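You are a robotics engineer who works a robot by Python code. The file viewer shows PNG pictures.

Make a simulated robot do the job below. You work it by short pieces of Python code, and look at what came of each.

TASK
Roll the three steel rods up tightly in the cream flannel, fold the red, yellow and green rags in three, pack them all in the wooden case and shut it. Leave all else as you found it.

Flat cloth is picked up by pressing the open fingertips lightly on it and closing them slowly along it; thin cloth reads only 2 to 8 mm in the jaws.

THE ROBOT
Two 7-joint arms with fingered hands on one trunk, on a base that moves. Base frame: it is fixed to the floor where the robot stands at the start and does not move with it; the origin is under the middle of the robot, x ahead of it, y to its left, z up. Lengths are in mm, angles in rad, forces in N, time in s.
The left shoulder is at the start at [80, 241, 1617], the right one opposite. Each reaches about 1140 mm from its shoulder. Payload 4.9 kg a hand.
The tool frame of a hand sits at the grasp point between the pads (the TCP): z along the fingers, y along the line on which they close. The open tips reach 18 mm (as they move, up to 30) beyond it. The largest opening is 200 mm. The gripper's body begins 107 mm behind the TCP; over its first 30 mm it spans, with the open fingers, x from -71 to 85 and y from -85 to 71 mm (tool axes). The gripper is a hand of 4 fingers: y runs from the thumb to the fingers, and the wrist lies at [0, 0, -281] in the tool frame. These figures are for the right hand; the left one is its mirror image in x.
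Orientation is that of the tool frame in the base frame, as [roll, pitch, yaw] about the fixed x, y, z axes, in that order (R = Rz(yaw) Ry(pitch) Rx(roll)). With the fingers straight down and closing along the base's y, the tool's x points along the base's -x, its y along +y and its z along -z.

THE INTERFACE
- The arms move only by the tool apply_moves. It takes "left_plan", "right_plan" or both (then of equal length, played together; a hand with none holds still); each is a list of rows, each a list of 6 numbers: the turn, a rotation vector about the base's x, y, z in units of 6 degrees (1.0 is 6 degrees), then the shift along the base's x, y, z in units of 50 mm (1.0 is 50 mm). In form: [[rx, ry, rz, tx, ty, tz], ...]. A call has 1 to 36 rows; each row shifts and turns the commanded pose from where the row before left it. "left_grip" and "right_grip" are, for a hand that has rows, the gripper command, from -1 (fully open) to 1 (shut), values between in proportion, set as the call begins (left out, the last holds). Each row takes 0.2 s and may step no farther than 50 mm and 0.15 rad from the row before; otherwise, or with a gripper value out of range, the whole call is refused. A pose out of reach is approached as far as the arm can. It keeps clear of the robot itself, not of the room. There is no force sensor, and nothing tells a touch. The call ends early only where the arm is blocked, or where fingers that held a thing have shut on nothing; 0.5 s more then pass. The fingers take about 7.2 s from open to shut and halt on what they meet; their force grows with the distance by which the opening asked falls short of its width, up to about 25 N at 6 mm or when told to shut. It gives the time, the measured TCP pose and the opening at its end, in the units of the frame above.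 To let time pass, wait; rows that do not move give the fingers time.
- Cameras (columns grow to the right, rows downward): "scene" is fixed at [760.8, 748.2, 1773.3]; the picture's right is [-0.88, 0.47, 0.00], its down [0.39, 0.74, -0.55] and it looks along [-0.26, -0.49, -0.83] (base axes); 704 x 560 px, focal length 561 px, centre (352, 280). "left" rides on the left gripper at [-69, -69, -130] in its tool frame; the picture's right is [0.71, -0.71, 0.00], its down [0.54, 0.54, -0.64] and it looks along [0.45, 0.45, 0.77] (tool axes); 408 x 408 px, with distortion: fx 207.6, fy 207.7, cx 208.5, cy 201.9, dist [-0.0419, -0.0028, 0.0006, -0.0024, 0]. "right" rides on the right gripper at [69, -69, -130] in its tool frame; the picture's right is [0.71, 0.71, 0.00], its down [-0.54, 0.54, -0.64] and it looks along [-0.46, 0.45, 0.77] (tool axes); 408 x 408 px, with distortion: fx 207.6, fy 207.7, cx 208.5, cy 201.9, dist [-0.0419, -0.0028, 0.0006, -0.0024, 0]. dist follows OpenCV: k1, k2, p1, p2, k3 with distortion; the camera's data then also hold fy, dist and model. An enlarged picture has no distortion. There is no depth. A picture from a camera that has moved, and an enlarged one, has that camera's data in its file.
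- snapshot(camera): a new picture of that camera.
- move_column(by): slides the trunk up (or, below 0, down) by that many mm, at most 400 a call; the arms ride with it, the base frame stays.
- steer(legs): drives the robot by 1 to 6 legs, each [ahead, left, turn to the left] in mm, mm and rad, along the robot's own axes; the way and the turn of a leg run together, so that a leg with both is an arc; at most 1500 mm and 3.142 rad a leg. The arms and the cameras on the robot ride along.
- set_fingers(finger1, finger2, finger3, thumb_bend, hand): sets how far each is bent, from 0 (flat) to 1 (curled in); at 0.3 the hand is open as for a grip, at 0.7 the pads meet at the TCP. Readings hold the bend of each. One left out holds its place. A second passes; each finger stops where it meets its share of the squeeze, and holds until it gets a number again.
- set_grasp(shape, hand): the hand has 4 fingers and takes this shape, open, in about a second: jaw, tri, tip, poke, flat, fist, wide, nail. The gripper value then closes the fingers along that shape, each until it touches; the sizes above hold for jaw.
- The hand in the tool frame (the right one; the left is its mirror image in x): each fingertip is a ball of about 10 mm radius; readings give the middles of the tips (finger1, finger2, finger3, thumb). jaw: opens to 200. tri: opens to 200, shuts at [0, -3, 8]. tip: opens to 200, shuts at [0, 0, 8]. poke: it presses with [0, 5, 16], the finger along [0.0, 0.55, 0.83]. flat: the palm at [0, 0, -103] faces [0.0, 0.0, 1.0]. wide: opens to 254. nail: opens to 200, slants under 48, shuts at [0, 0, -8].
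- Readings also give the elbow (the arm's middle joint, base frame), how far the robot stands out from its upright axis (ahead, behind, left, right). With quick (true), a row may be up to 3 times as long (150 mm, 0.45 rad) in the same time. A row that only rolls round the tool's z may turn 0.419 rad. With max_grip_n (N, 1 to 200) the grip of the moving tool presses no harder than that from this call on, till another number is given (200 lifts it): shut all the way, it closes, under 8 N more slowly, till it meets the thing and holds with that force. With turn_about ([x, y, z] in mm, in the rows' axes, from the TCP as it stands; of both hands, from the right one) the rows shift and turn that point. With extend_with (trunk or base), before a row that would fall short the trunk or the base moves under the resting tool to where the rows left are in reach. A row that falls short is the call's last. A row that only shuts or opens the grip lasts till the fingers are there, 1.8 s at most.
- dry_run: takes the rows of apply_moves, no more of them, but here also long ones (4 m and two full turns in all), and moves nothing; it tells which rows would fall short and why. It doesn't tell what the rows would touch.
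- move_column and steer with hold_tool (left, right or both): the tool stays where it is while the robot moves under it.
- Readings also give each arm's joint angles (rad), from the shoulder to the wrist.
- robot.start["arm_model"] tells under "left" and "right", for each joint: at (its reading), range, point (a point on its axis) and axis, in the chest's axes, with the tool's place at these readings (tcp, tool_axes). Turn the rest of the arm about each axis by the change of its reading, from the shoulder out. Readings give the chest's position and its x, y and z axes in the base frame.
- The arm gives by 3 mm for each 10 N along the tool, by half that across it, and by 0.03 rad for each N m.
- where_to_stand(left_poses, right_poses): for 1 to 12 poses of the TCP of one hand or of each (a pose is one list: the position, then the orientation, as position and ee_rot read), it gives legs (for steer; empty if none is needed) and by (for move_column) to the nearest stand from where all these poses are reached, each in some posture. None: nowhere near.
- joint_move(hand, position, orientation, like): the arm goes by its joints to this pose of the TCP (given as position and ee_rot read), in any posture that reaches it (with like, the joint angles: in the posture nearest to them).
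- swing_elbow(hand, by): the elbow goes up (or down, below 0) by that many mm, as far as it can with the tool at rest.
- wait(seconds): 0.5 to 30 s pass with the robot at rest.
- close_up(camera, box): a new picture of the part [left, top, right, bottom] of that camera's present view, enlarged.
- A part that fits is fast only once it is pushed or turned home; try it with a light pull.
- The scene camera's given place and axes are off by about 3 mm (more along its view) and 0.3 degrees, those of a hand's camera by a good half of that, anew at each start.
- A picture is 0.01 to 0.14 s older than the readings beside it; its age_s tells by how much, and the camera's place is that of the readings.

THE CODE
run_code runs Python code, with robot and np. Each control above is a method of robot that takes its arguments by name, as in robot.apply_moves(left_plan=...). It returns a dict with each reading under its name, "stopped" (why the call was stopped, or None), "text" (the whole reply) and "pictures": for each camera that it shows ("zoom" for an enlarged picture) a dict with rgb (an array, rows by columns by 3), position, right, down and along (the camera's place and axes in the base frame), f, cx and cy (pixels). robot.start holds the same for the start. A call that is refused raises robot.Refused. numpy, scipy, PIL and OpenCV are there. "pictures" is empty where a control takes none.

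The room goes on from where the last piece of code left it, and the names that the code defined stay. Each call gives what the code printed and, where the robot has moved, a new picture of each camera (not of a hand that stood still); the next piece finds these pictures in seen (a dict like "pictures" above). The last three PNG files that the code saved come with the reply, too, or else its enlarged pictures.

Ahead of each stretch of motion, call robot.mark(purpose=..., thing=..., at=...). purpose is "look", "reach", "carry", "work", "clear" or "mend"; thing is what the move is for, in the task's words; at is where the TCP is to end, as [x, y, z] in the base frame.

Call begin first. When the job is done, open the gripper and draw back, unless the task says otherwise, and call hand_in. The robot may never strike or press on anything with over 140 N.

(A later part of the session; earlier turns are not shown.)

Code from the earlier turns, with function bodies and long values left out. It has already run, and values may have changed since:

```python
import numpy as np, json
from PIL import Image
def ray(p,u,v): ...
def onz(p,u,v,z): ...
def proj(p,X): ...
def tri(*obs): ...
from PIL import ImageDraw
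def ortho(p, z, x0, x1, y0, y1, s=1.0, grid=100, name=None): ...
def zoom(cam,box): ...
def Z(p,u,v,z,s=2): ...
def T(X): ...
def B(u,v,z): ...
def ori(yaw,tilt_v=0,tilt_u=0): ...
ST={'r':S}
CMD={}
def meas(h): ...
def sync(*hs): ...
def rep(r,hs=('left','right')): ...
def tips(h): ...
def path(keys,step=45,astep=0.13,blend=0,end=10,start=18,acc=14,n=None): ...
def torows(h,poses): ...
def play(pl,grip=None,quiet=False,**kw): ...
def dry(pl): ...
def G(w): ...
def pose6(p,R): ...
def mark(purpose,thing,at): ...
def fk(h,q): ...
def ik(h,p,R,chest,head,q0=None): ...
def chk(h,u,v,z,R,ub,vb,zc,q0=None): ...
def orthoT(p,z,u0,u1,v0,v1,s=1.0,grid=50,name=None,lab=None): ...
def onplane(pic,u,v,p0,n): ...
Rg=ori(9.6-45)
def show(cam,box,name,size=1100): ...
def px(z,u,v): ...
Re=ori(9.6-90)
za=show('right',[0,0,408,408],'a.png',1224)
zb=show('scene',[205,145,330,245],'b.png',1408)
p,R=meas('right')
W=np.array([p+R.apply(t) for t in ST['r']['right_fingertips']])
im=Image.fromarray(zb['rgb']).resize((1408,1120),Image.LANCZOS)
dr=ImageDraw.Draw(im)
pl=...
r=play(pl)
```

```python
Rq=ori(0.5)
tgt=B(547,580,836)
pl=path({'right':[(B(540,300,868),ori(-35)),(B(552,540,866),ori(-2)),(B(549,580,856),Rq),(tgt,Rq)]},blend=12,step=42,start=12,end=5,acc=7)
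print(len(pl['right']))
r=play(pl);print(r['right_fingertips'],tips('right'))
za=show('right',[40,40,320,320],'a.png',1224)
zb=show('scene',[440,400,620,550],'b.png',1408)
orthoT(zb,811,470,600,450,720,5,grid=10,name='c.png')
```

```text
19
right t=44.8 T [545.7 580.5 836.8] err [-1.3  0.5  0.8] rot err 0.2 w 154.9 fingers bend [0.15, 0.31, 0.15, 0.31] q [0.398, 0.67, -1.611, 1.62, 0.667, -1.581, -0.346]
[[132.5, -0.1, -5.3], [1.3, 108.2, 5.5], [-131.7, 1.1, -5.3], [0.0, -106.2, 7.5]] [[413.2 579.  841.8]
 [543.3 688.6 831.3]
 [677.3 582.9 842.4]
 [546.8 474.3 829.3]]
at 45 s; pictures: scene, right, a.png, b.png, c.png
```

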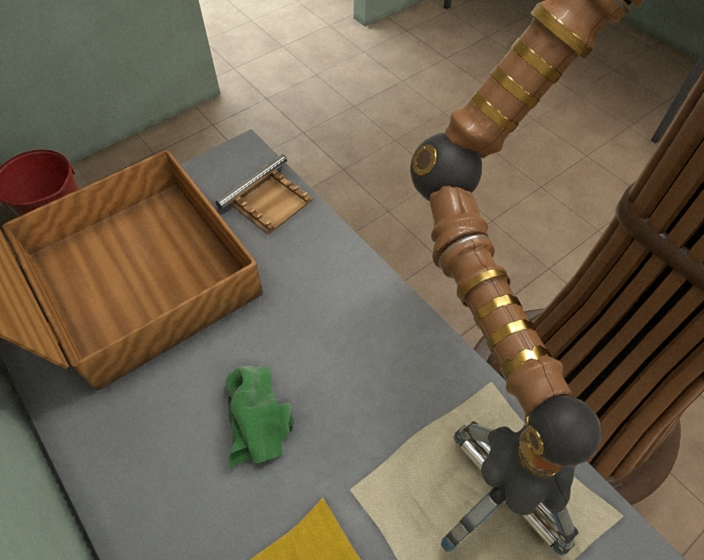

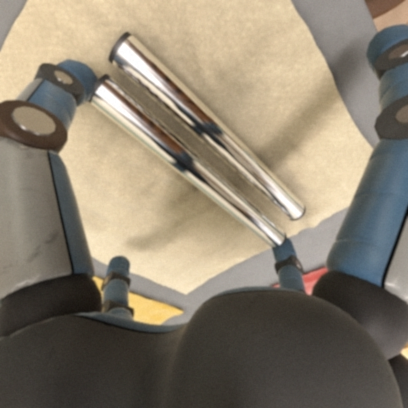

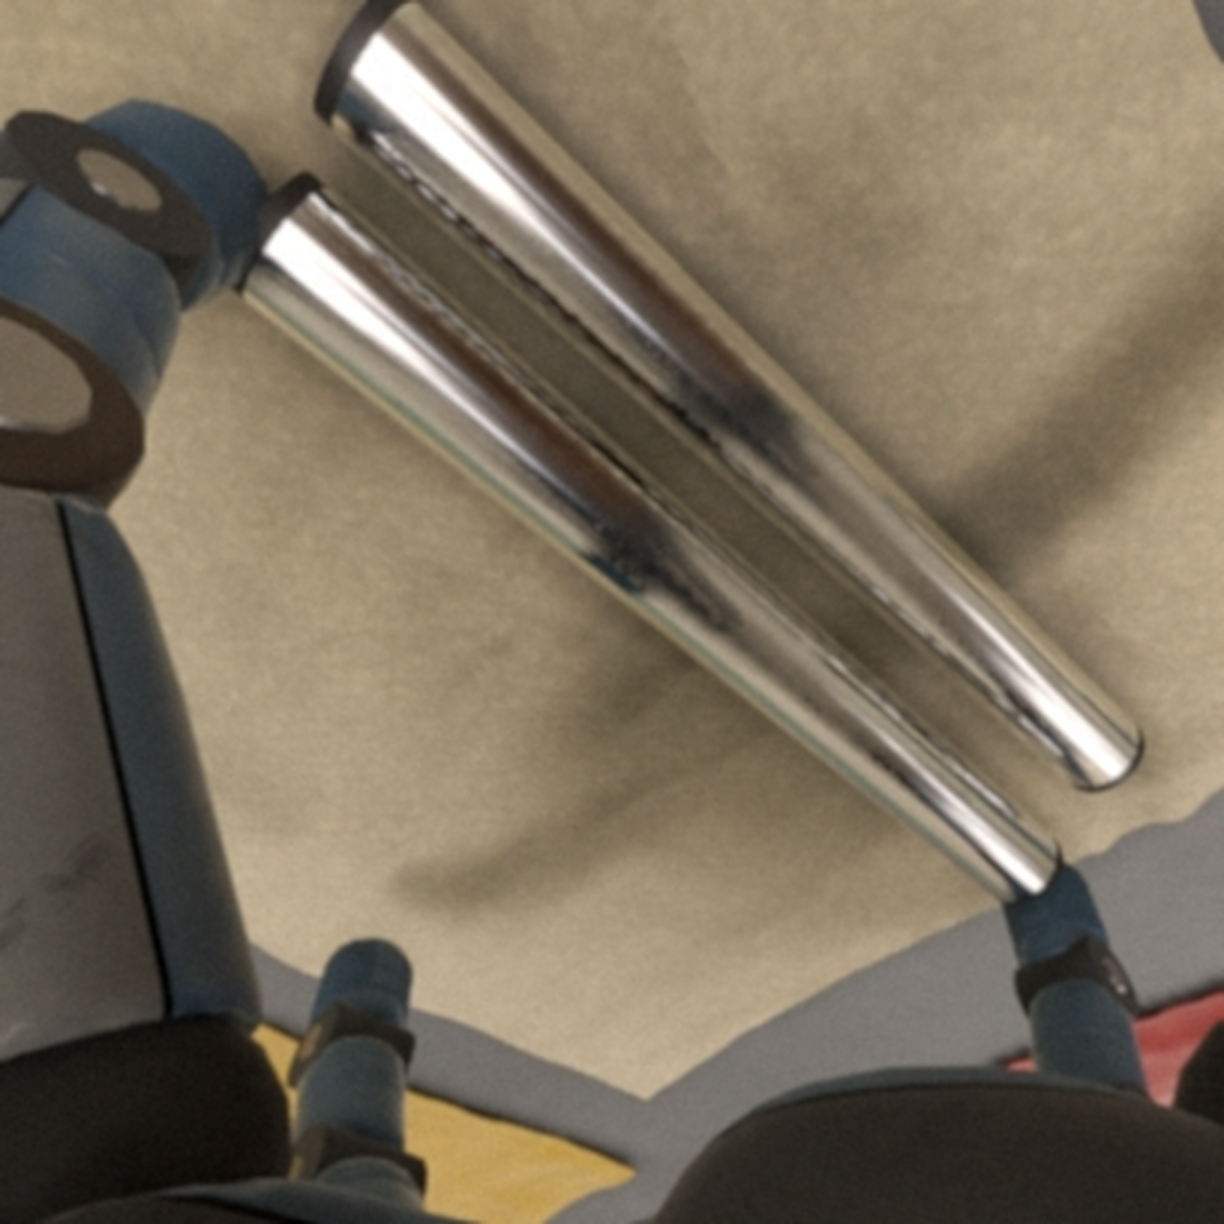

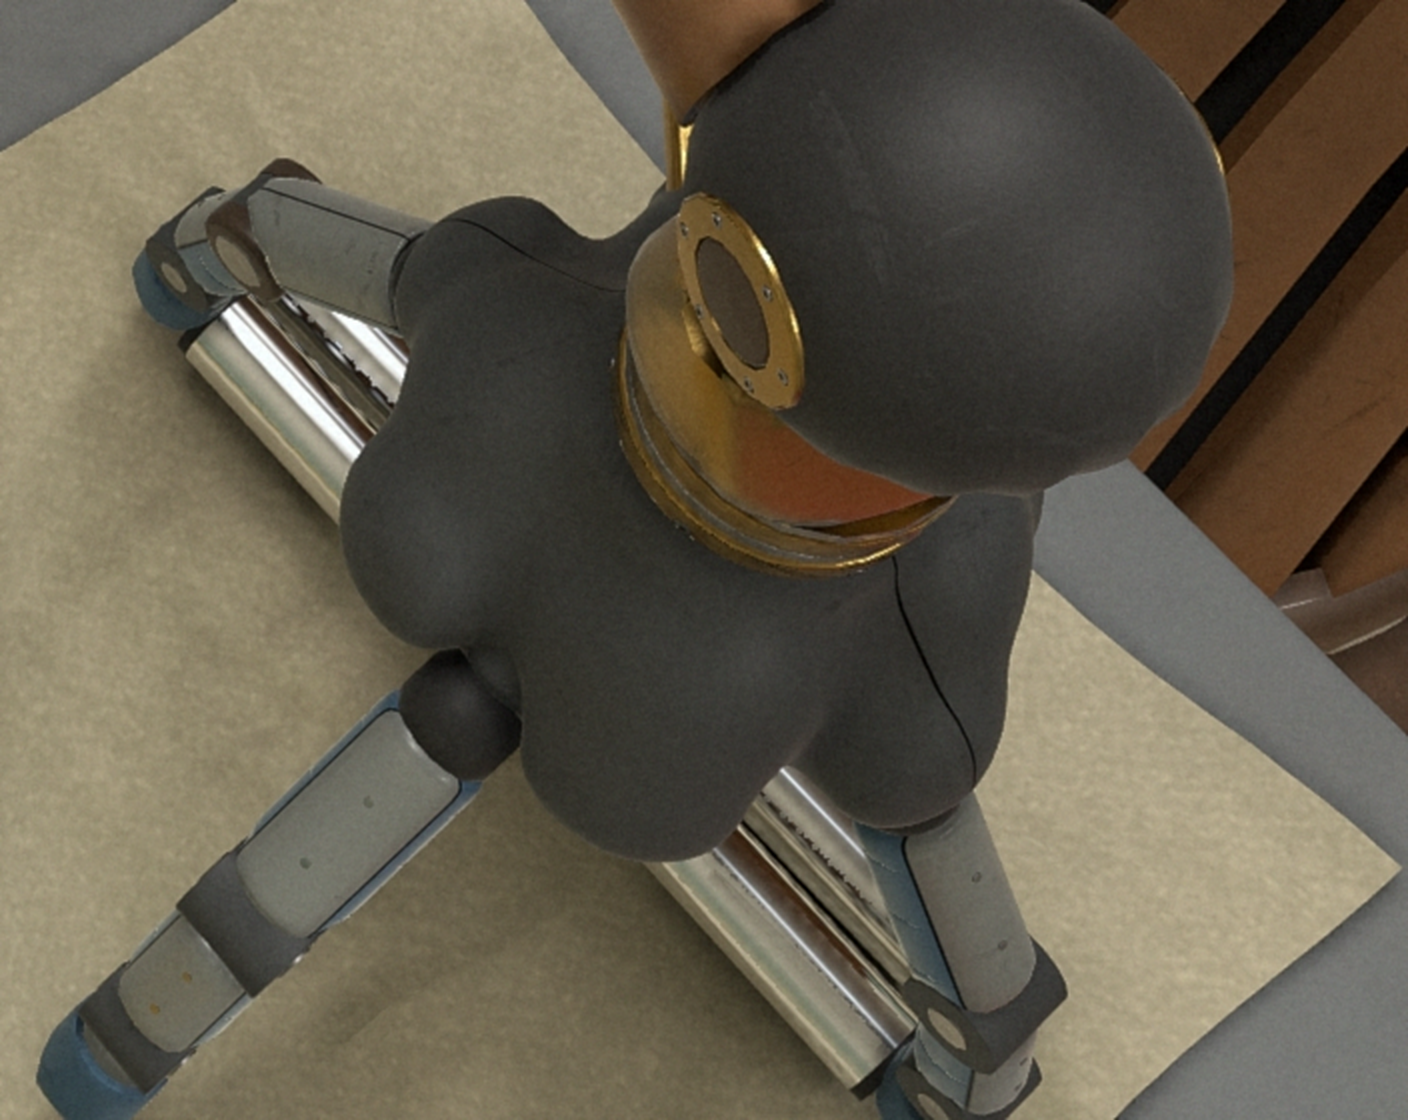

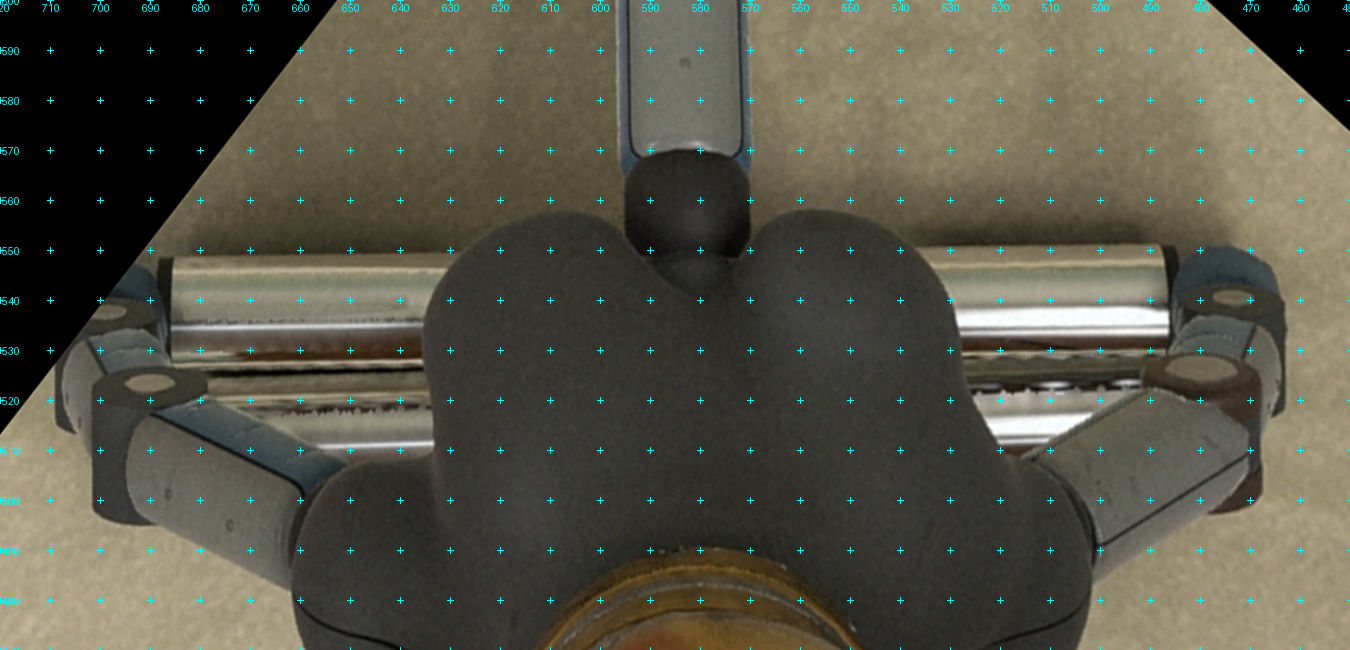

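```python
Rq=ori(1.3)
tgt=B(540.7,576,824.6)
mark('carry','steel rod',tgt)
r=play(path({'right':[(B(543,576,826),Rq),(tgt,Rq)]},step=5,start=4,end=1.5,acc=1.5));print(r['right_fingertips'],tips('right'))
za=show('right',[40,10,340,310],'a.png',1224)
zb=show('scene',[440,400,620,550],'b.png',1408)
orthoT(zb,811,470,600,450,720,5,grid=10,name='c.png')
```

```text
right t=46.1 T [539.4 576.6 825.8] err [-1.3  0.6  1.2] rot err 0.3 w 154.9 fingers bend [0.15, 0.31, 0.15, 0.31] q [0.415, 0.658, -1.634, 1.616, 0.653, -1.567, -0.358]
[[132.5, -0.1, -5.3], [1.3, 108.2, 5.5], [-131.7, 1.1, -5.3], [0.0, -106.2, 7.5]] [[406.9 574.  831.1]
 [536.1 684.7 820.1]
 [671.1 580.1 831.1]
 [541.4 470.4 818.5]]
at 46 s; pictures: scene, right, a.png, b.png, c.png
```

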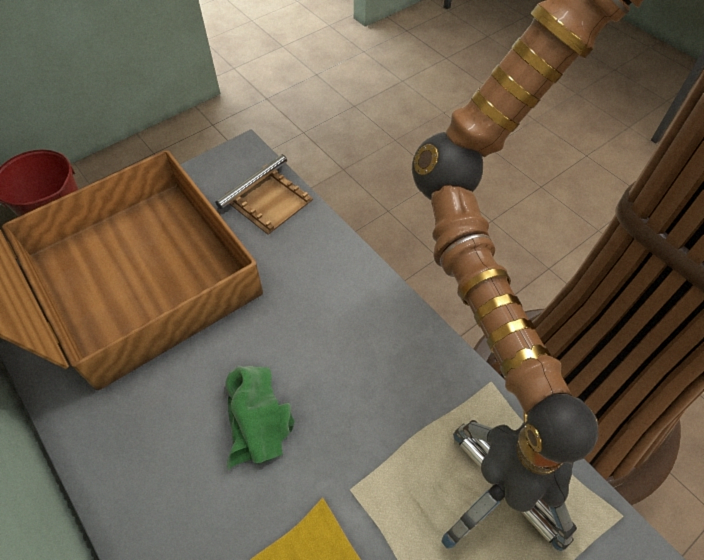

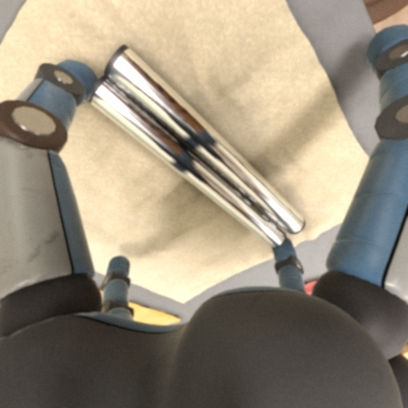

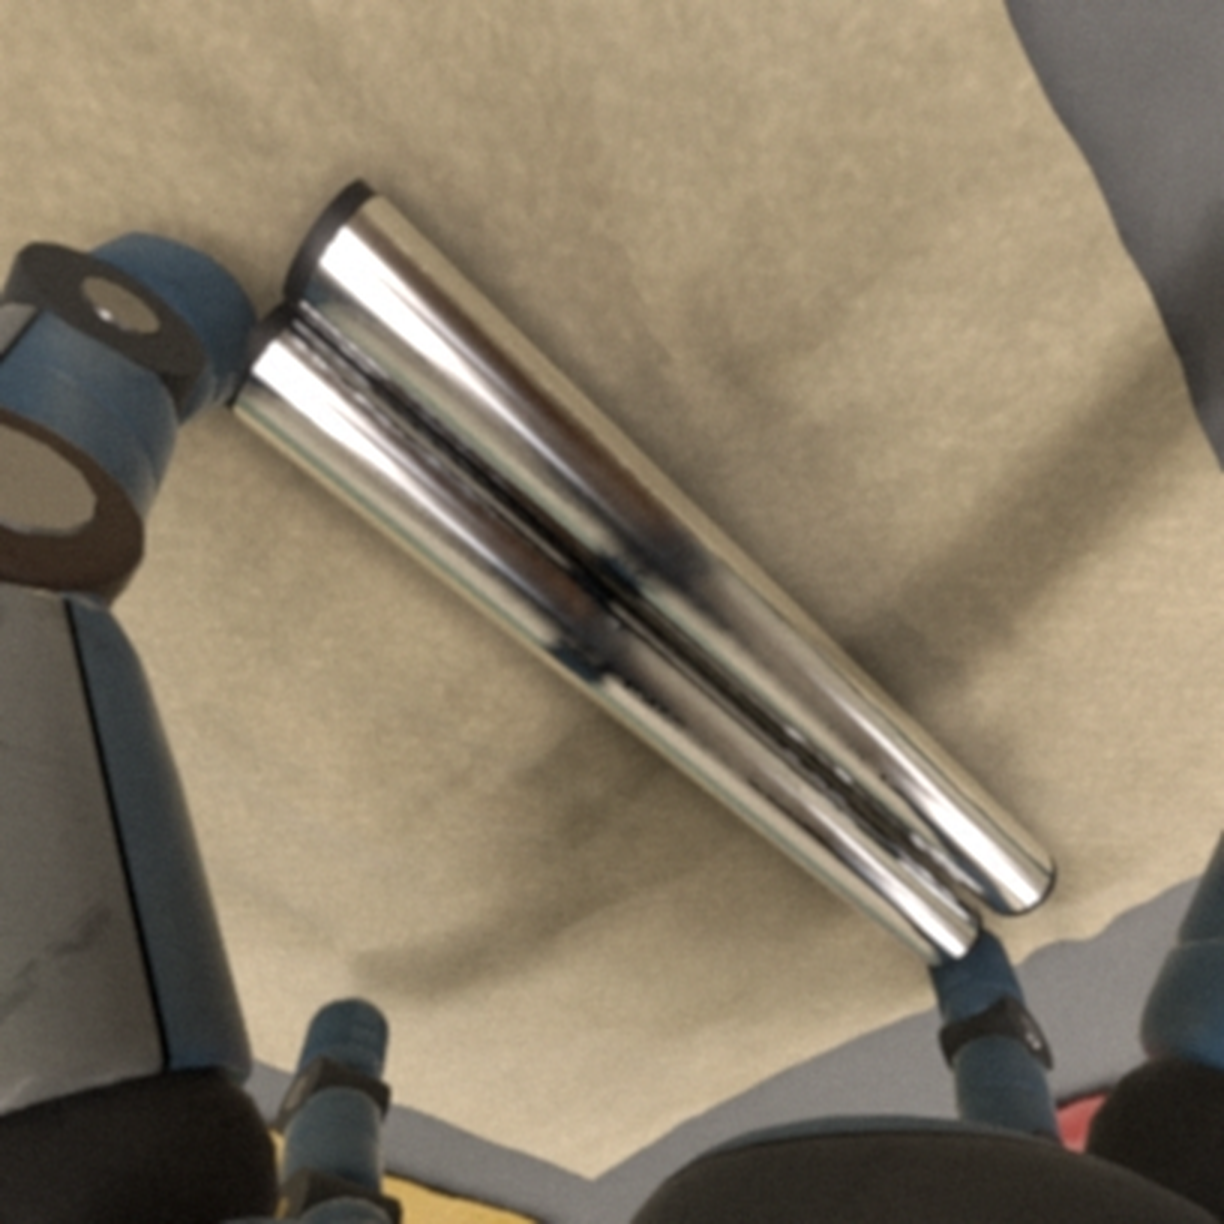

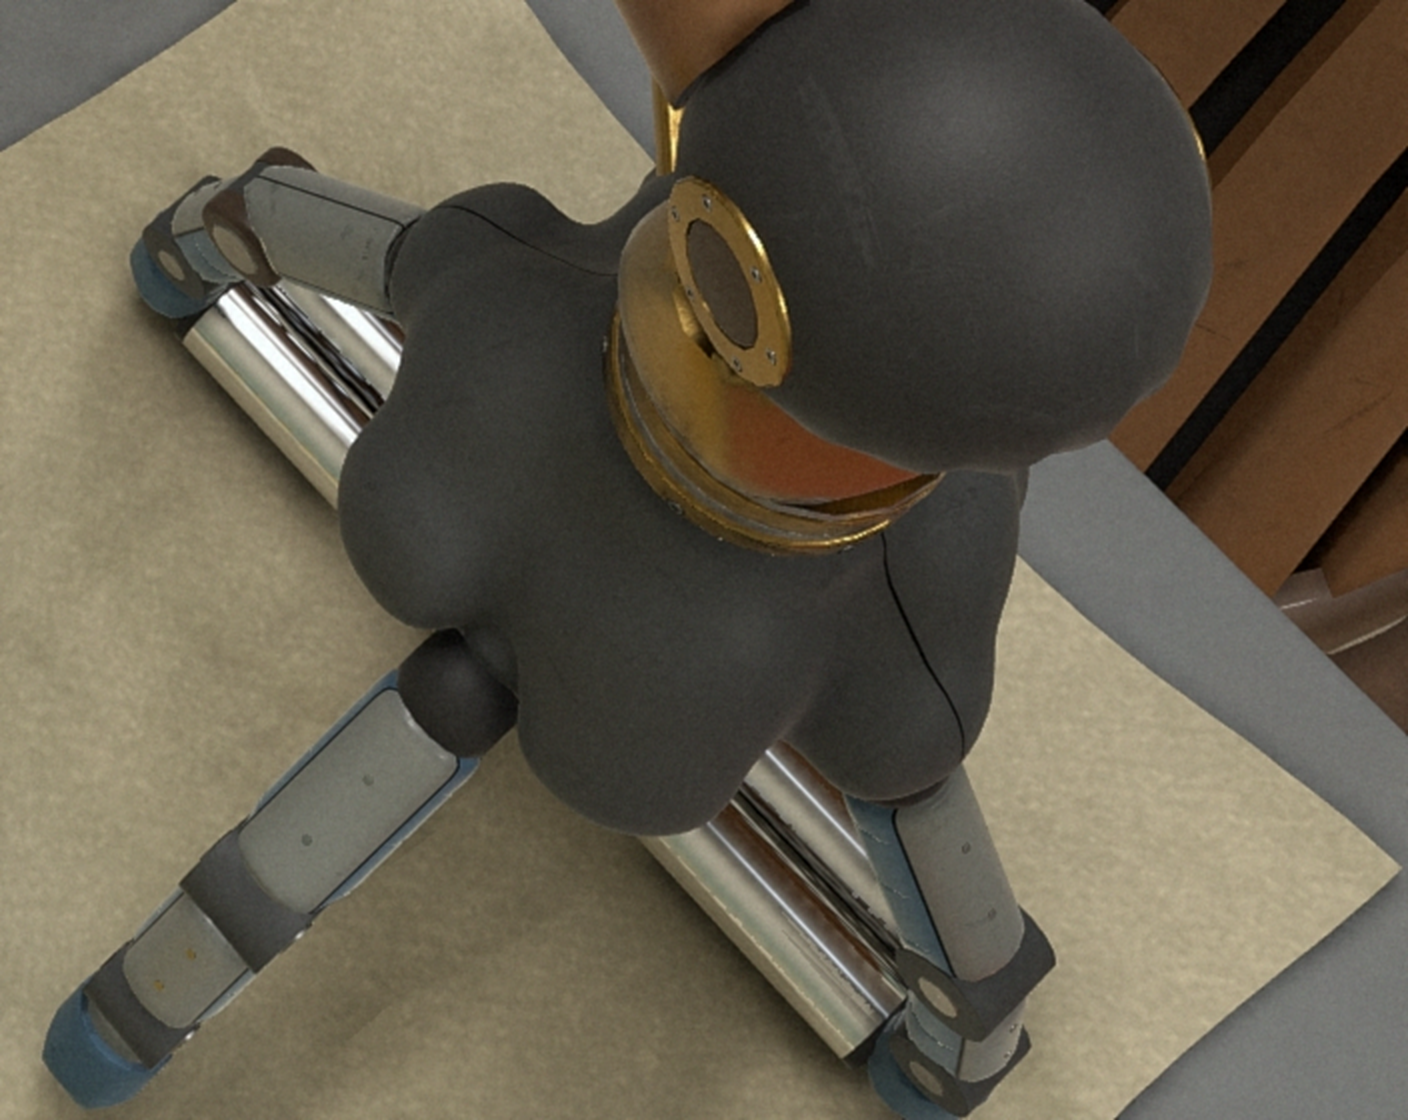

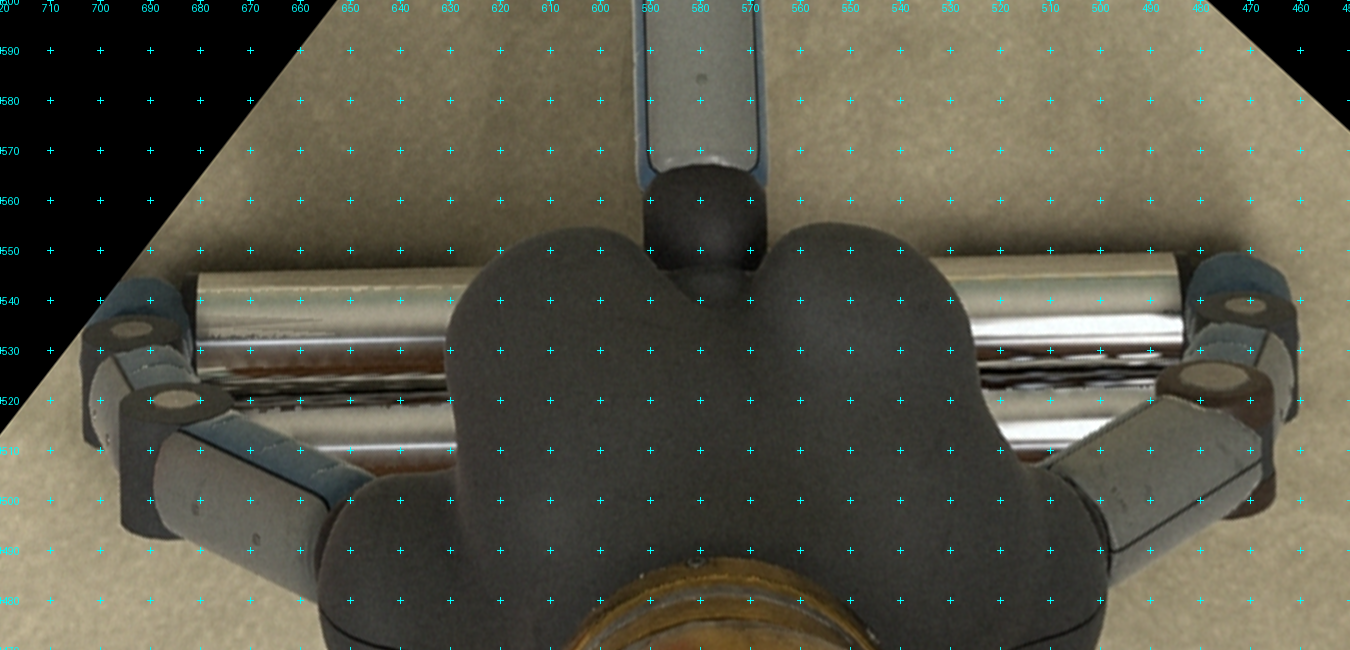

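```python
mark('clear','steel rod',B(540.7,576,870))
r=robot.set_fingers(finger2=0.26,thumb_bend=0.26,hand='right');rep(r,['right']);print(r['right_fingertips'])
za=show('right',[40,10,340,310],'a.png',900)
r=play(path({'right':[(B(540.7,576,865),Rq)]},step=18,start=6,end=18,acc=8),quiet=True)
tgt=B(511,-249.5,885)
pl=path({'right':[(B(530,500,915),ori(-3)),(B(500,-150,925),ori(-33)),(B(511,-249.5,910),Rg),(tgt,Rg)]},blend=18,step=45,start=18,end=6,acc=9)
mark('reach','steel rod',B(511,-249.5,834))
r=play(pl,grip={'right':G(50)});print(r['right_fingertips'])
za=show('right',[90,20,330,280],'x.png',900)
orthoT(za,826.5,390,640,-320,-180,4,grid=20,name='b.png')
zb=show('scene',[440,400,620,550],'x.png',1408)
orthoT(zb,811,470,600,450,720,5,grid=10,name='c.png')
```

```text
right t=47.3 T [539.3 576.4 826.1] err [-1.4  0.4  1.5] rot err 0.3 w 160.3 fingers bend [0.15, 0.29, 0.15, 0.0] q [0.415, 0.658, -1.634, 1.618, 0.653, -1.567, -0.356]
[[132.5, -0.1, -5.3], [-0.3, 111.2, 5.8], [-131.7, 1.1, -5.3], [0.2, -115.5, 4.6]]
right t=54.1 T [ 510.5 -249.1  886.2] err [-0.5  0.4  1.2] rot err 0.2 w 49.6 jaw bend [0.6, 0.6, 0.6, 0.6] q [1.634, 1.073, -1.7, 1.332, 1.105, -1.344, -1.166]
[[35.8, -0.3, 7.3], [0.0, 34.3, 8.3], [-34.3, -1.0, 9.4], [0.8, -34.7, 7.7]]
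at 54 s; pictures: scene, right, b.png, x.png, c.png
```

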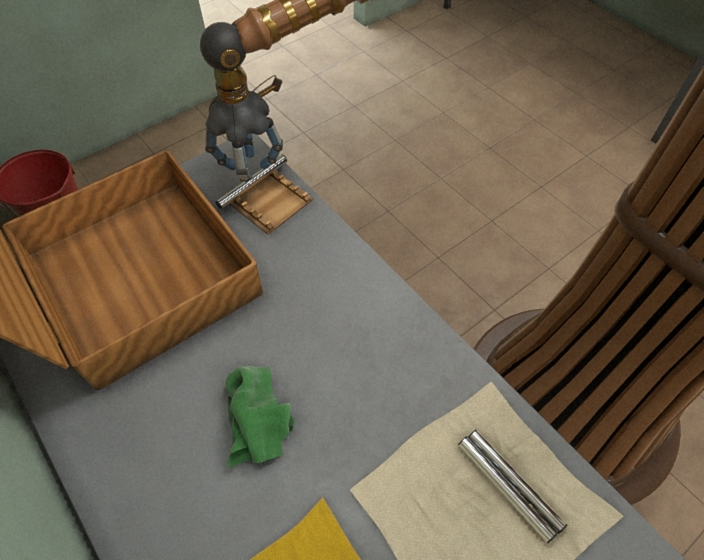

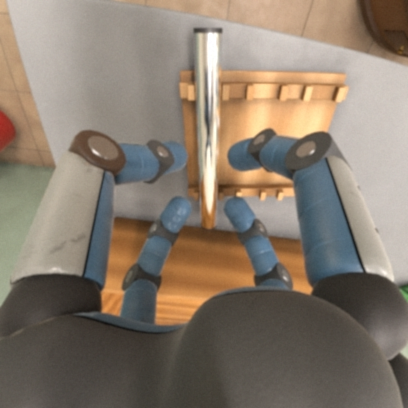

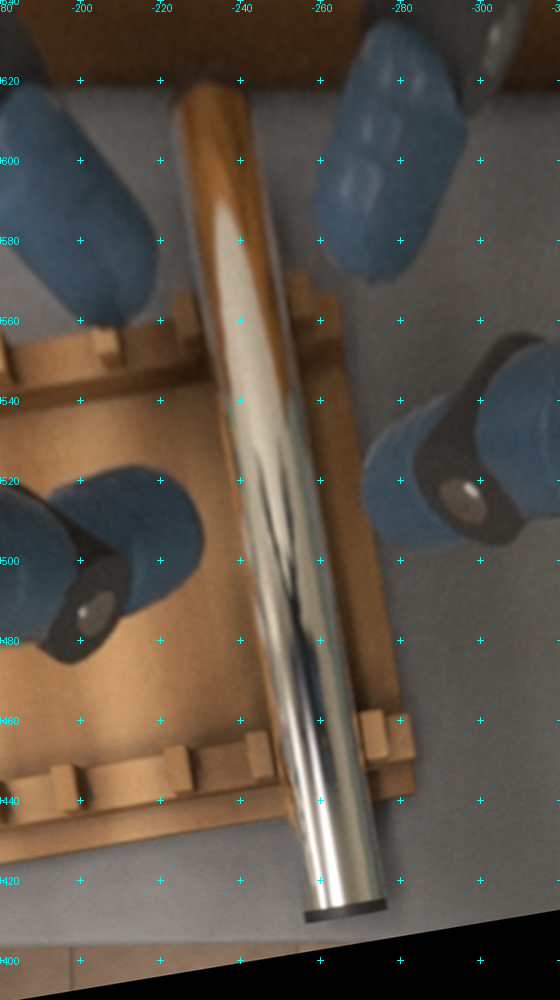

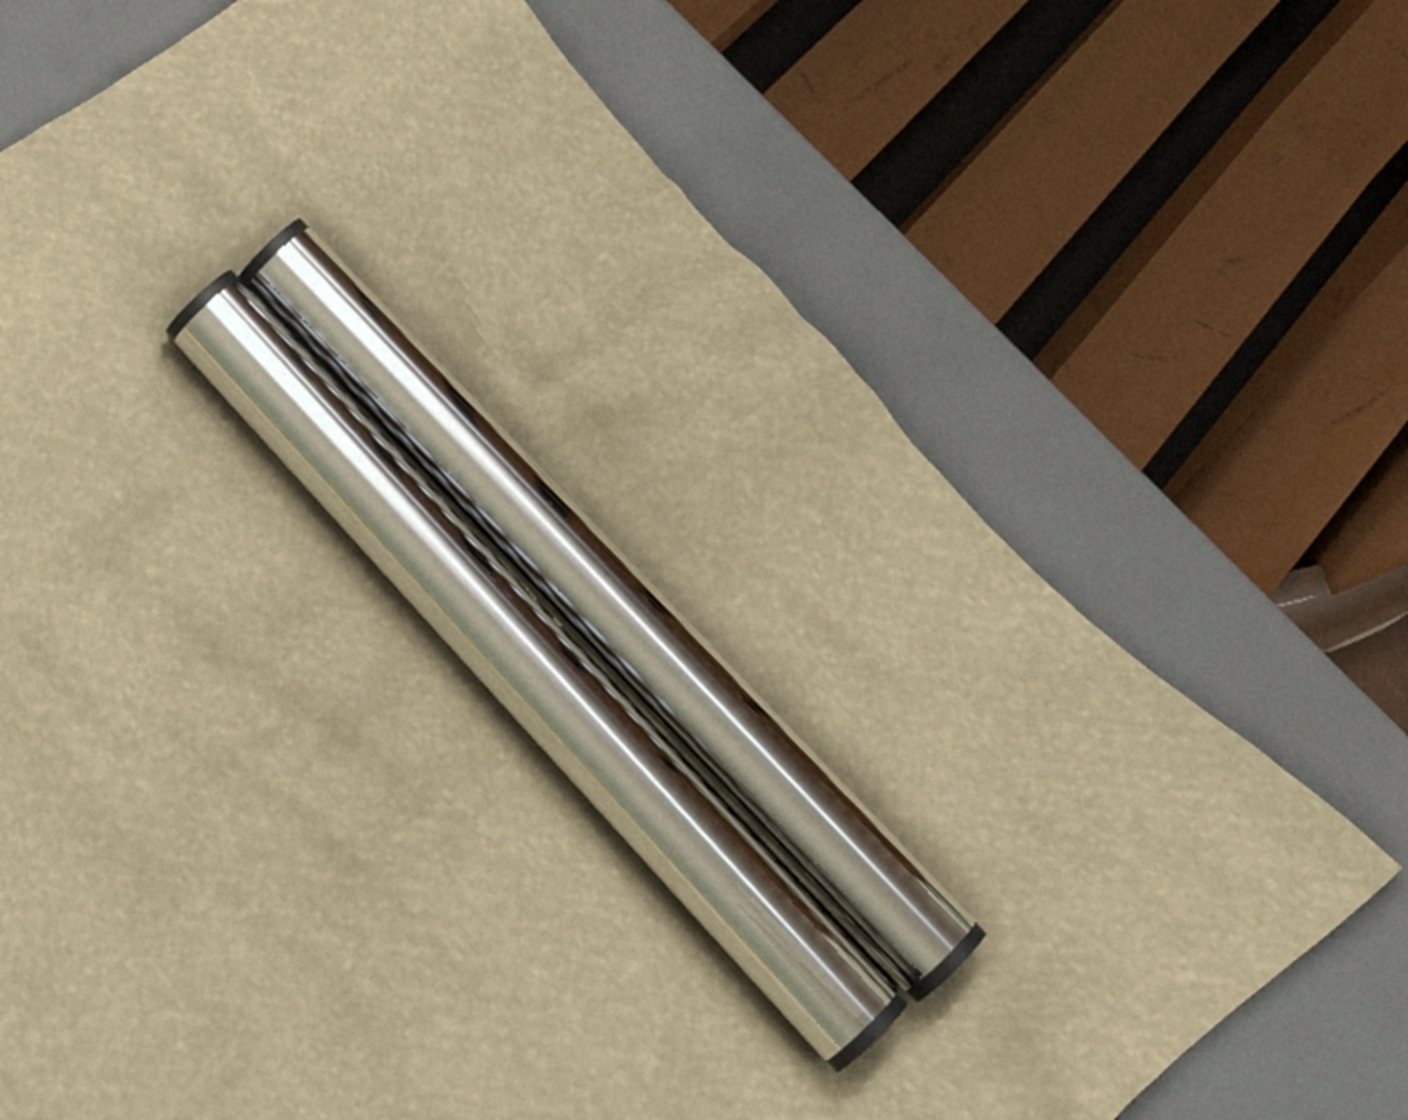

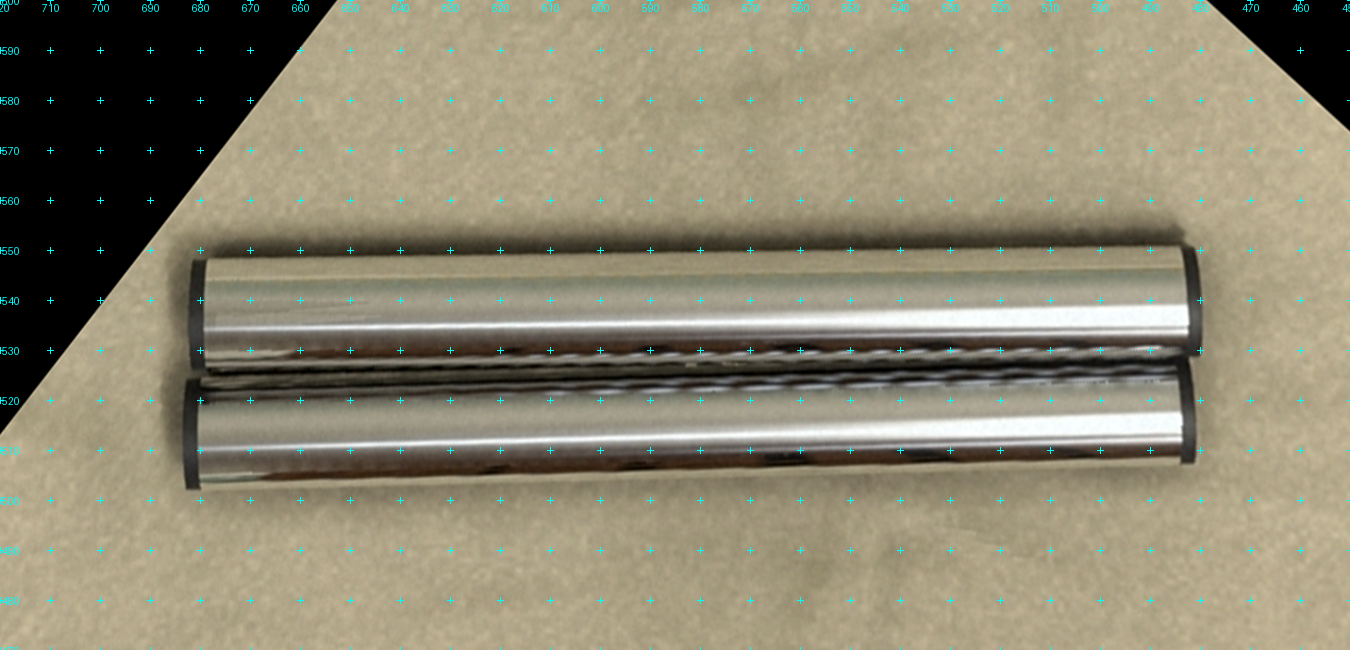

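```python
tgt=B(511,-248.8,836.8)
r=play(path({'right':[(B(511,-248.8,860),Rg),(tgt,Rg)]},step=16,start=8,end=4,acc=5,blend=5))
r=play({'right':[CMD['right']]},grip={'right':1},max_grip_n=13);print(r['right_fingertips'],tips('right'))
mark('carry','steel rod',B(528.5,579,840))
r=play(path({'right':[(B(511,-248.8,866),Rg)]},step=12,start=4,end=10,acc=4));print(r['right_fingertips'],tips('right'))
za=show('right',[90,20,330,280],'a.png',1224)
zb=show('scene',[205,130,330,230],'b.png',1408)
```

```text
right t=55.7 T [ 510.4 -248.7  837.7] err [-0.6  0.1  0.9] rot err 0.3 w 49.6 jaw bend [0.6, 0.6, 0.6, 0.6] q [1.597, 1.026, -1.719, 1.227, 1.086, -1.271, -1.206]
right t=57.4 T [ 510.2 -249.   838.9] err [-0.8 -0.2  2.1] rot err 0.1 w 31.3 jaw bend [0.67, 0.67, 0.68, 0.64] q [1.597, 1.026, -1.719, 1.229, 1.086, -1.271, -1.206]
[[20.0, 4.3, 4.9], [3.0, 20.6, 4.9], [-19.1, -3.0, 4.7], [0.2, -20.6, 7.2]] [[ 496.4 -233.9  834. ]
 [ 519.7 -230.5  834. ]
 [ 524.  -262.6  834.2]
 [ 498.1 -265.7  831.7]]
right t=58.6 T [ 510.3 -249.   867.6] err [-0.7 -0.2  1.6] rot err 0.2 w 30.3 jaw bend [0.67, 0.67, 0.68, 0.64] q [1.621, 1.051, -1.705, 1.295, 1.093, -1.319, -1.18]
[[19.8, 3.7, 5.4], [3.0, 20.6, 4.9], [-19.1, -3.0, 4.7], [0.6, -20.7, 5.7]] [[ 496.4 -234.4  862.2]
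 [ 519.9 -230.5  862.7]
 [ 524.1 -262.5  862.9]
 [ 497.8 -265.4  861.9]]
at 59 s; pictures: scene, right, a.png, b.png
```

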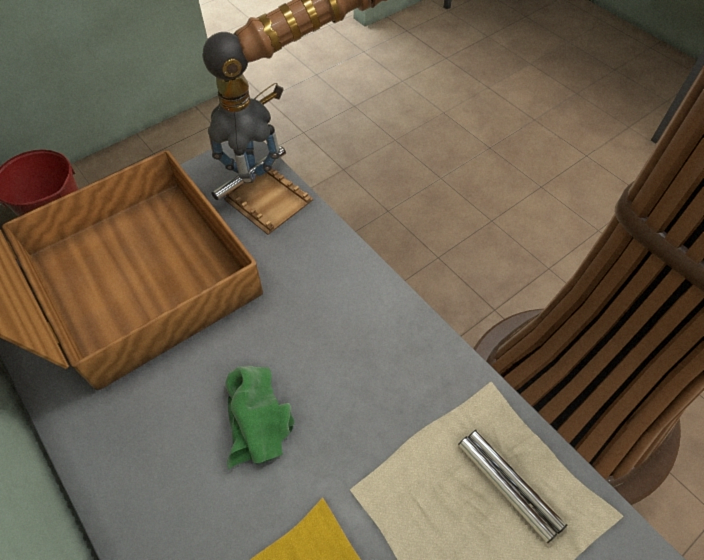

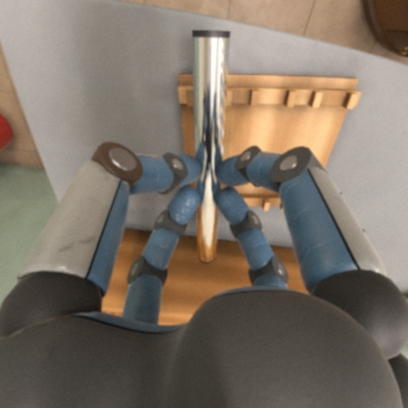

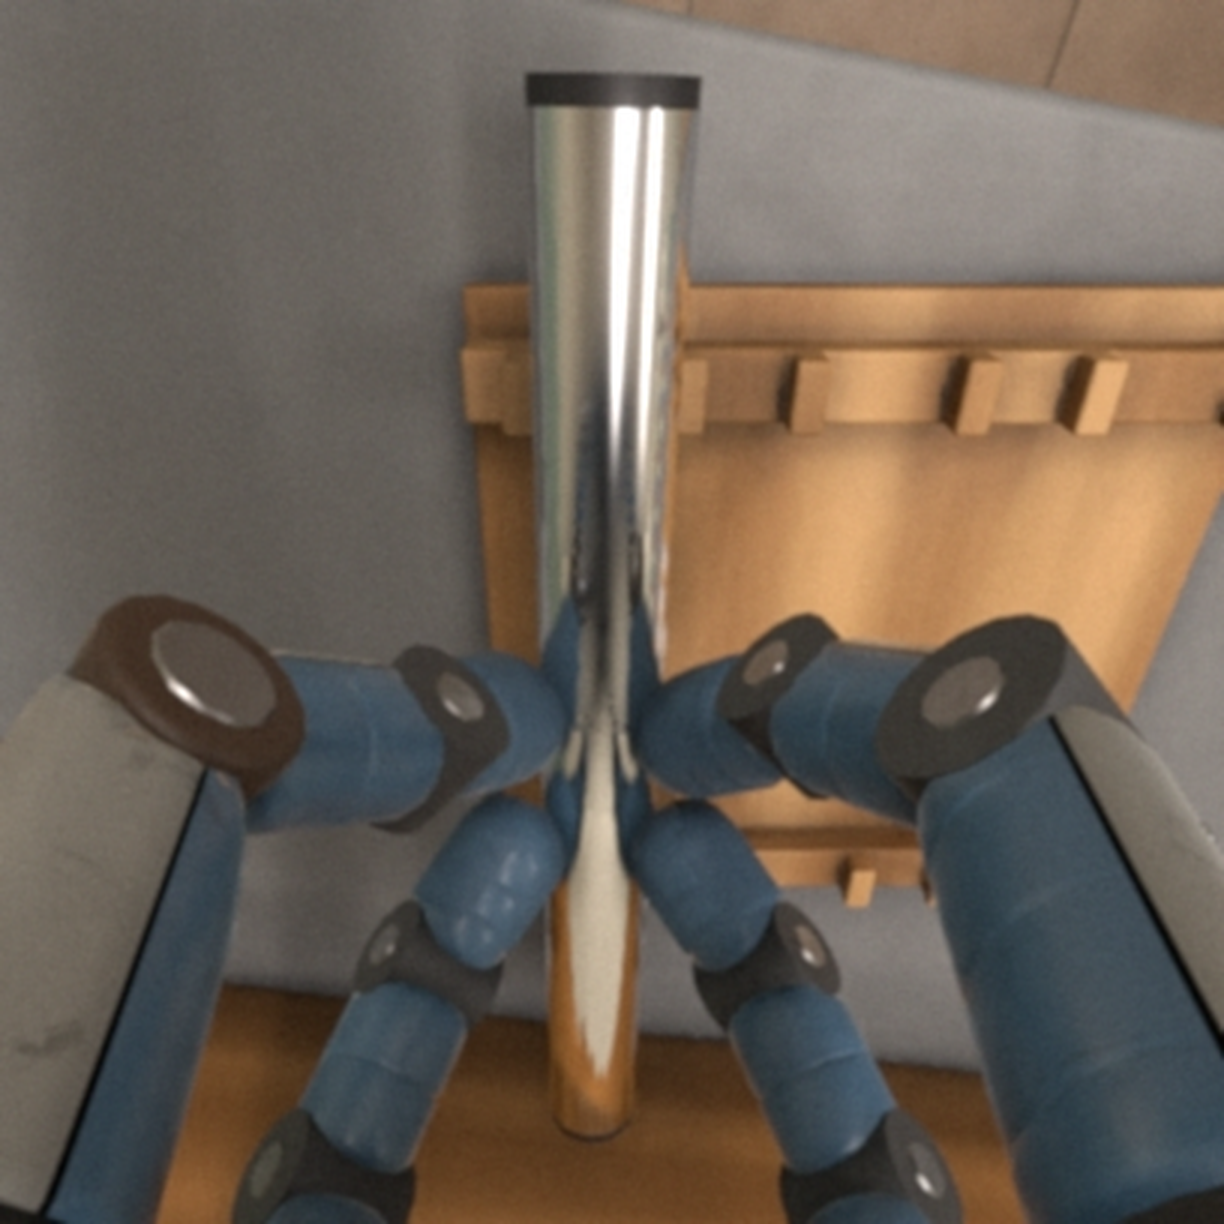

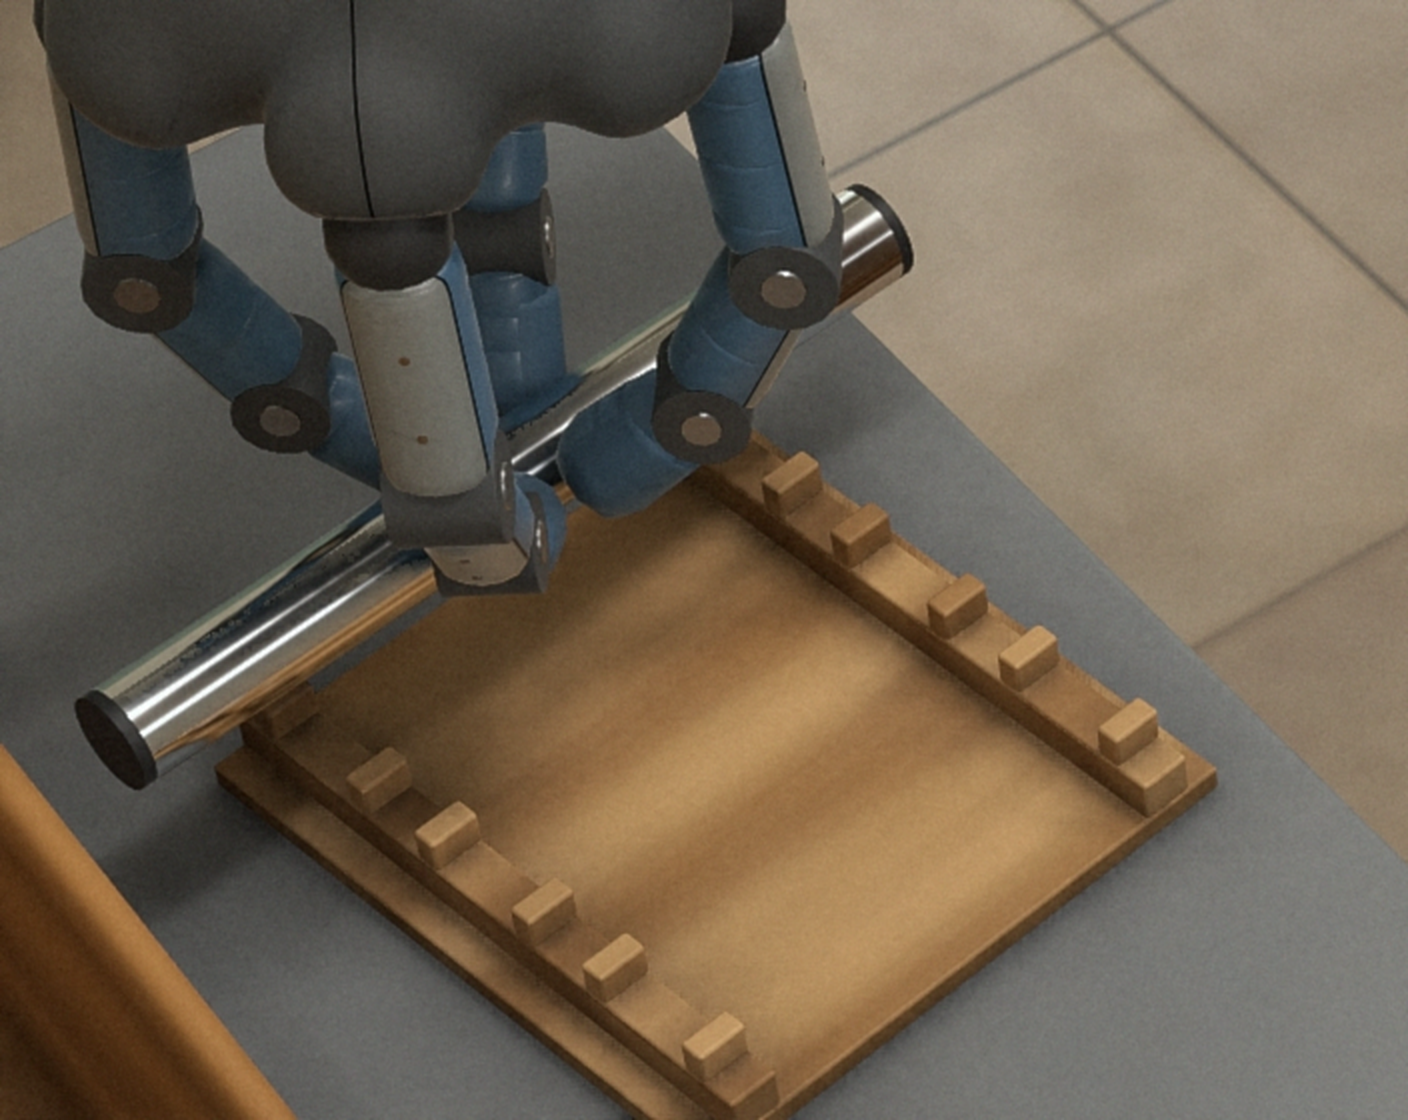

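```python
Rp=ori(47.2)
tgt=B(528.5,579.5,856)
pl=path({'right':[(B(505,-200,872),Rg),(B(503,-20,866),ori(-30)),(B(530,330,885),ori(25)),(B(529,540,885),ori(45)),(B(528.5,579.5,876),Rp),(tgt,Rp)]},blend=12,step=42,start=10,end=5,acc=7)
print(len(pl['right']))
r=play(pl);print(r['right_fingertips'],tips('right'))
za=show('right',[90,10,330,280],'a.png',1224)
zb=show('scene',[440,400,620,550],'b.png',1408)
orthoT(zb,844,470,600,450,720,5,grid=10,name='c.png')
```

```text
26
right t=65.0 T [527.9 579.5 857.3] err [-0.6  0.   1.3] rot err 0.3 w 30.4 jaw bend [0.67, 0.67, 0.67, 0.64] q [0.407, 0.798, -1.738, 1.703, 0.784, -1.541, -1.021]
[[20.2, 3.7, 6.2], [1.4, 21.7, 6.1], [-19.4, -2.0, 5.5], [0.4, -20.3, 5.6]] [[511.4 567.2 851.1]
 [510.9 593.2 851.3]
 [542.5 592.4 851.8]
 [542.5 565.5 851.6]]
at 65 s; pictures: scene, right, a.png, b.png, c.png
```

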